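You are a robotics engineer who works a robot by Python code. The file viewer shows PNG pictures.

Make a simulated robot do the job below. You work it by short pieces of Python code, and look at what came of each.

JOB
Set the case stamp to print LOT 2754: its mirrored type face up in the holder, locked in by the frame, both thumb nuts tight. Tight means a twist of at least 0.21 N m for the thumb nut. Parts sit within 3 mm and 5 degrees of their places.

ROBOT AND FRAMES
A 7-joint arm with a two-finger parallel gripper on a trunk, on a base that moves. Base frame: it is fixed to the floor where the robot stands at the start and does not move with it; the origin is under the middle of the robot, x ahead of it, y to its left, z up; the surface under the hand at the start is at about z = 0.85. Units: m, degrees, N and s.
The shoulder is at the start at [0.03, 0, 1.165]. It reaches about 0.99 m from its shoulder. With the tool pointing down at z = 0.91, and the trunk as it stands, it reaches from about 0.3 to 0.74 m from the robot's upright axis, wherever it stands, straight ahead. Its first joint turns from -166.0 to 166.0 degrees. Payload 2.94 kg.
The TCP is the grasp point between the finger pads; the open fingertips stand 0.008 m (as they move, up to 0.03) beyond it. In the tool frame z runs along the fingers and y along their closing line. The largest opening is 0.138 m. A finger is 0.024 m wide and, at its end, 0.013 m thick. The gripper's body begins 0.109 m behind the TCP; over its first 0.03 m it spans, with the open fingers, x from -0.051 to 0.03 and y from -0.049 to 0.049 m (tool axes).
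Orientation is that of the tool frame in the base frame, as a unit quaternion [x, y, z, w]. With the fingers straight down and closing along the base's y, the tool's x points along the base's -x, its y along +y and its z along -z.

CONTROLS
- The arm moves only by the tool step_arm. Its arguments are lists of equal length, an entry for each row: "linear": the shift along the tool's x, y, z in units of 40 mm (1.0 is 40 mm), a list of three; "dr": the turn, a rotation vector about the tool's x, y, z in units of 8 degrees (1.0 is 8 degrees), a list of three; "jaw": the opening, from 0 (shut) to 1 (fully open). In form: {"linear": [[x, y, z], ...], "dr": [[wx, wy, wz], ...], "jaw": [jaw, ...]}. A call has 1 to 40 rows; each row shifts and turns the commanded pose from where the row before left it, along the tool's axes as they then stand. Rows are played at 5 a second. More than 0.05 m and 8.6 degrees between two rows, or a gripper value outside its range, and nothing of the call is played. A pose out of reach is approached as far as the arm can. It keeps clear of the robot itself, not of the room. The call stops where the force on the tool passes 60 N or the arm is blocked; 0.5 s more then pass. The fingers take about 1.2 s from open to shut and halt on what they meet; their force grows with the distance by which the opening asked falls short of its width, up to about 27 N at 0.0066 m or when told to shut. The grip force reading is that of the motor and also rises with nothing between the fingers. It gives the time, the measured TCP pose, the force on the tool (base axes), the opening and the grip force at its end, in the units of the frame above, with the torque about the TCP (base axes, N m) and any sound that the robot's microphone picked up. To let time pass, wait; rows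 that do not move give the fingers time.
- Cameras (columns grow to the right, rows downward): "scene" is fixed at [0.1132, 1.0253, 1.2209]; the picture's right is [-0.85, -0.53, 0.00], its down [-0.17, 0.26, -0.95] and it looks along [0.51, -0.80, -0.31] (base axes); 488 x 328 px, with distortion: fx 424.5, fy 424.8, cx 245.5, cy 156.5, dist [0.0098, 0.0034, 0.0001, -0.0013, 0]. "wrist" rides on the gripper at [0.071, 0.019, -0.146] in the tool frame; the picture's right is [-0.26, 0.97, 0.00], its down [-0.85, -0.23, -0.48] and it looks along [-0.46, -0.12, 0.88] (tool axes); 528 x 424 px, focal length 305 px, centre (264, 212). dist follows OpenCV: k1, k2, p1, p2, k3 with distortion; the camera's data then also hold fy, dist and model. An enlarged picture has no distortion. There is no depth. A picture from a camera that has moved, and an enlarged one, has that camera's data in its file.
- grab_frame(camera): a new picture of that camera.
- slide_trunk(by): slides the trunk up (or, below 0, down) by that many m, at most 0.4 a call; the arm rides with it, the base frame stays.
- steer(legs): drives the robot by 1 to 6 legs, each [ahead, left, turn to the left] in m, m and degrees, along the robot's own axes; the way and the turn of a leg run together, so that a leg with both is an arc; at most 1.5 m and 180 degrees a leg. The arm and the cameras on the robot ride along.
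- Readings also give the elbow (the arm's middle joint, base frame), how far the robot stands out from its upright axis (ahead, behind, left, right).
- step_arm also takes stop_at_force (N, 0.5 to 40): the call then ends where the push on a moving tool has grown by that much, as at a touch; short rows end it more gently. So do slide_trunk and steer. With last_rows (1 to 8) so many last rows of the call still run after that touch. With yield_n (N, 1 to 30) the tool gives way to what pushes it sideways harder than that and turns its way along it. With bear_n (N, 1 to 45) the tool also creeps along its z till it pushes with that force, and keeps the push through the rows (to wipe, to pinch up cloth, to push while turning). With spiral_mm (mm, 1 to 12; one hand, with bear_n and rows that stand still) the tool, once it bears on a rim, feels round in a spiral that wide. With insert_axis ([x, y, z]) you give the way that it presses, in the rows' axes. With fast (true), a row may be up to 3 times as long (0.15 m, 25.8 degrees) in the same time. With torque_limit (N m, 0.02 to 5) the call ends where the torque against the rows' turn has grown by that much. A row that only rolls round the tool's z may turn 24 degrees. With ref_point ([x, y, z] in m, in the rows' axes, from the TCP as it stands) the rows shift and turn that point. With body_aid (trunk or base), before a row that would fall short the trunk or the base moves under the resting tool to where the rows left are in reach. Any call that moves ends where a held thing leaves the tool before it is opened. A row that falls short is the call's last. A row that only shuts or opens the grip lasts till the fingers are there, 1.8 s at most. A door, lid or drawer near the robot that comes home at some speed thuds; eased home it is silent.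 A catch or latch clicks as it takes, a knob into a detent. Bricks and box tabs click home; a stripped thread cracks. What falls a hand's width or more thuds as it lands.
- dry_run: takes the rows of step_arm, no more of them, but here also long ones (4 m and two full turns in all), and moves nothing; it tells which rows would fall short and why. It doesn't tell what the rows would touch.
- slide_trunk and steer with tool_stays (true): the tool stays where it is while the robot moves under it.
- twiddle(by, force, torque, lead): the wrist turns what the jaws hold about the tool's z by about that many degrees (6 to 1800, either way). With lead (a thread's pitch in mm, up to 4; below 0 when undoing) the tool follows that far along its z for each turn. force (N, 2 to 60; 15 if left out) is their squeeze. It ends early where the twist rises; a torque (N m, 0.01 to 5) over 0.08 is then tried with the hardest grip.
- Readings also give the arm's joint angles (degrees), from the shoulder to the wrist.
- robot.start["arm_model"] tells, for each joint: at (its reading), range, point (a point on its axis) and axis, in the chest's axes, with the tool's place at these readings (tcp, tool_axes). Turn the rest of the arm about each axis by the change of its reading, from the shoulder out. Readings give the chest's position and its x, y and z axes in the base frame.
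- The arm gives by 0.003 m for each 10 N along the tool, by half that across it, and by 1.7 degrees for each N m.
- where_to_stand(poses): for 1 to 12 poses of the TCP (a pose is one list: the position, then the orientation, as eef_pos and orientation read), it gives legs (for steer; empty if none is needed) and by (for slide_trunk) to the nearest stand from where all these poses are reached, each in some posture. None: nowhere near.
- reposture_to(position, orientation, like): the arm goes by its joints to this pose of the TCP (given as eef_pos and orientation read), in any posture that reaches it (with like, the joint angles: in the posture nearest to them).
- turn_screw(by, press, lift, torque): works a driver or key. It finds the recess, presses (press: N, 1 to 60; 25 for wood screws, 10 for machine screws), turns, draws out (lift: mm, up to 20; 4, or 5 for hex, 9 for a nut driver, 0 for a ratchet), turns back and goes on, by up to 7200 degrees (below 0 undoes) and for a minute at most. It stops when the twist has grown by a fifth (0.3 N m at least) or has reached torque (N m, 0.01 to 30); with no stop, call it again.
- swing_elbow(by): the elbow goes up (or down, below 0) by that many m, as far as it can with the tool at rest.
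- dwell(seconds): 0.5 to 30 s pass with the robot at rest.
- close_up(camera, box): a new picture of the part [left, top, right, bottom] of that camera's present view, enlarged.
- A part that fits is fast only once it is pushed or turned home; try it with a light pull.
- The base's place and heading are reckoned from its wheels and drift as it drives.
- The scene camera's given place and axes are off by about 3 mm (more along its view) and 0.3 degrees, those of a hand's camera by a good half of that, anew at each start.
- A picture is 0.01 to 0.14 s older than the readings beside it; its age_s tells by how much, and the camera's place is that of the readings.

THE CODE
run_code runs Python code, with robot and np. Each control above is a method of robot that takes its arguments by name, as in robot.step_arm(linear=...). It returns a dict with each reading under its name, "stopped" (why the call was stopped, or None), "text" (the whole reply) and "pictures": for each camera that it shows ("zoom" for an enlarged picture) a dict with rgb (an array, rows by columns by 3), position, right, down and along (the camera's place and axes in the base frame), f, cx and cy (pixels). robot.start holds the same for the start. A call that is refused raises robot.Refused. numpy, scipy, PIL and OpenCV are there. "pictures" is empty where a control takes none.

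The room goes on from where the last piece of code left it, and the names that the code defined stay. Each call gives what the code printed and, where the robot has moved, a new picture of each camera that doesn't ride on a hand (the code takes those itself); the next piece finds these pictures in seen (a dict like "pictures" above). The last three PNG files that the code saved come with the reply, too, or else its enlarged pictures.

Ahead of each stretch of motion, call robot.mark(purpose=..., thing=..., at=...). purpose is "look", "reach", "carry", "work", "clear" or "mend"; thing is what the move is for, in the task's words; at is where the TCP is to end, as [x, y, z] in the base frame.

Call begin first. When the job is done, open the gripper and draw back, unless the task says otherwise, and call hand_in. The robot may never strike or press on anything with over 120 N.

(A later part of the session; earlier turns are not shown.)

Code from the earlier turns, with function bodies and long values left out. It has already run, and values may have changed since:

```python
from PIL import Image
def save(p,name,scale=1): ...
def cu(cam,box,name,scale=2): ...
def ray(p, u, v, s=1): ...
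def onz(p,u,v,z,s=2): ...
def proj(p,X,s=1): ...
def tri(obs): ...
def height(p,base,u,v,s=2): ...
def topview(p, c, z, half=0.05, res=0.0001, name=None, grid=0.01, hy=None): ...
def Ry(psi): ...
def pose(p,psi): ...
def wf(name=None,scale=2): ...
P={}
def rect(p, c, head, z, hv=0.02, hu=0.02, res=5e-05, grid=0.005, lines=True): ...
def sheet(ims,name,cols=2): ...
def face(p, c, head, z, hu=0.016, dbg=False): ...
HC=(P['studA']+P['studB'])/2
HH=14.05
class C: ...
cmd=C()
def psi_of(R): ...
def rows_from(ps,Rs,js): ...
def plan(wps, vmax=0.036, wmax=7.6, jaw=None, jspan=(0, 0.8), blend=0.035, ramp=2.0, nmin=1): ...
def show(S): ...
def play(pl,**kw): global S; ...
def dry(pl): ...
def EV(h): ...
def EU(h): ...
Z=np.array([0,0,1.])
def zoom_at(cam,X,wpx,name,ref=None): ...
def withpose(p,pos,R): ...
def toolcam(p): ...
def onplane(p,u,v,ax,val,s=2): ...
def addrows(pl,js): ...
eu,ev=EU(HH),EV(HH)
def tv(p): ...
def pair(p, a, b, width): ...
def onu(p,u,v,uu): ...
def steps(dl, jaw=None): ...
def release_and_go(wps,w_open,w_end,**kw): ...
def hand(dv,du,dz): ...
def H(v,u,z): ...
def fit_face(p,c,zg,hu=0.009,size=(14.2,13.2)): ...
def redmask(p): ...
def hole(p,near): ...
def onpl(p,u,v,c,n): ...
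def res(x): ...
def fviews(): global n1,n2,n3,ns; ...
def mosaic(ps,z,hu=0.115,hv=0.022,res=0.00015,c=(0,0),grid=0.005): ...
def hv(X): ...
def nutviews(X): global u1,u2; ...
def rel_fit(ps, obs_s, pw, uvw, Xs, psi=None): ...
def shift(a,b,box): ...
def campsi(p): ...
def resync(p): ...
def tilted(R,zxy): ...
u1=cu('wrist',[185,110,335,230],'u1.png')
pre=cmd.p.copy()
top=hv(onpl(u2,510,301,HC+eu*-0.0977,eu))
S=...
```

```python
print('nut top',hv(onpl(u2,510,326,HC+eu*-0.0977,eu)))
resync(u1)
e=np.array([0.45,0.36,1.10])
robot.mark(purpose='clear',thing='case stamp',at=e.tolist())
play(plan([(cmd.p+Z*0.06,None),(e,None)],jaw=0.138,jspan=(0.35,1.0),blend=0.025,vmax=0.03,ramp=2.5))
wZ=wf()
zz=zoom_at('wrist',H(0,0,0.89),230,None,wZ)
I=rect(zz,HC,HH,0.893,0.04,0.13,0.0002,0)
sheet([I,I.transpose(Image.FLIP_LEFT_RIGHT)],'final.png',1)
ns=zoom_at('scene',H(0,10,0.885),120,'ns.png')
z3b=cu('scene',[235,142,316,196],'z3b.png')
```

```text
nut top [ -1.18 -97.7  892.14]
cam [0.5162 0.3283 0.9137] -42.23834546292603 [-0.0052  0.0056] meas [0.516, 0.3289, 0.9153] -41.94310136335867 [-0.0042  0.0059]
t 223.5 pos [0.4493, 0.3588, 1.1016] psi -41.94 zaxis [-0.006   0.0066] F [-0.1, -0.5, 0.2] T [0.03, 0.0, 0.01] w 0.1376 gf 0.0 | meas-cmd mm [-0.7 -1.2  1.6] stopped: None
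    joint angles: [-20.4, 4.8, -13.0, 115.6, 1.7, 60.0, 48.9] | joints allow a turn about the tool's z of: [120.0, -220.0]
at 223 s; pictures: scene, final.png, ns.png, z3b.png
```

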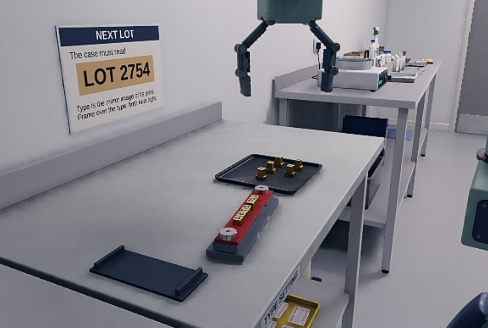

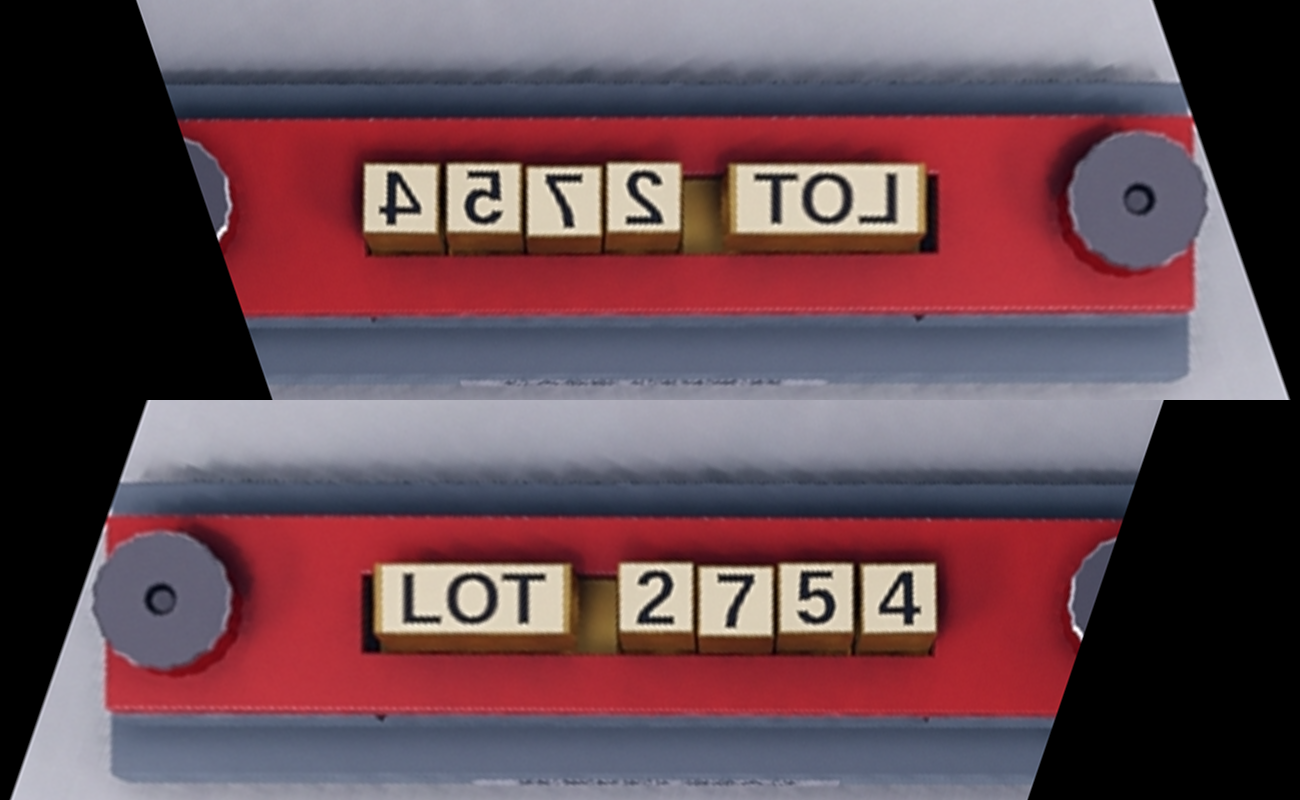

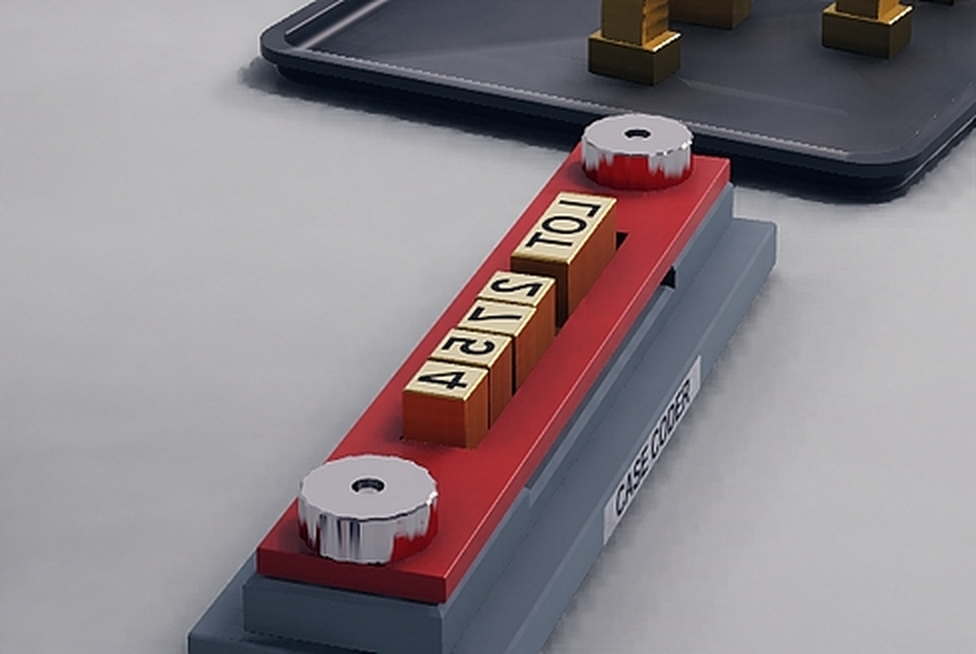

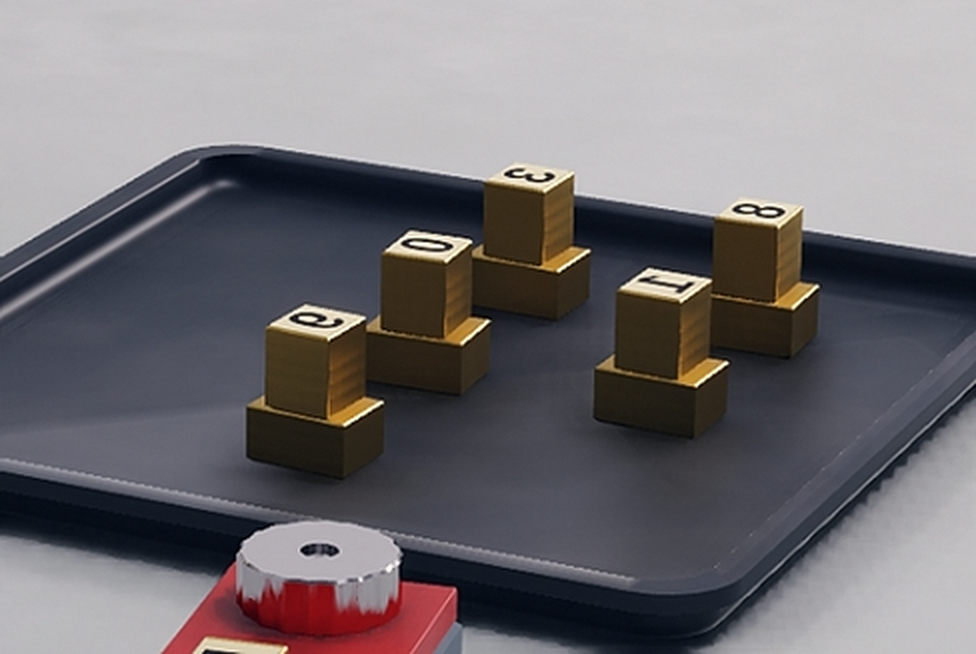

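Request:
hand_in()

```text
Handed in.
```

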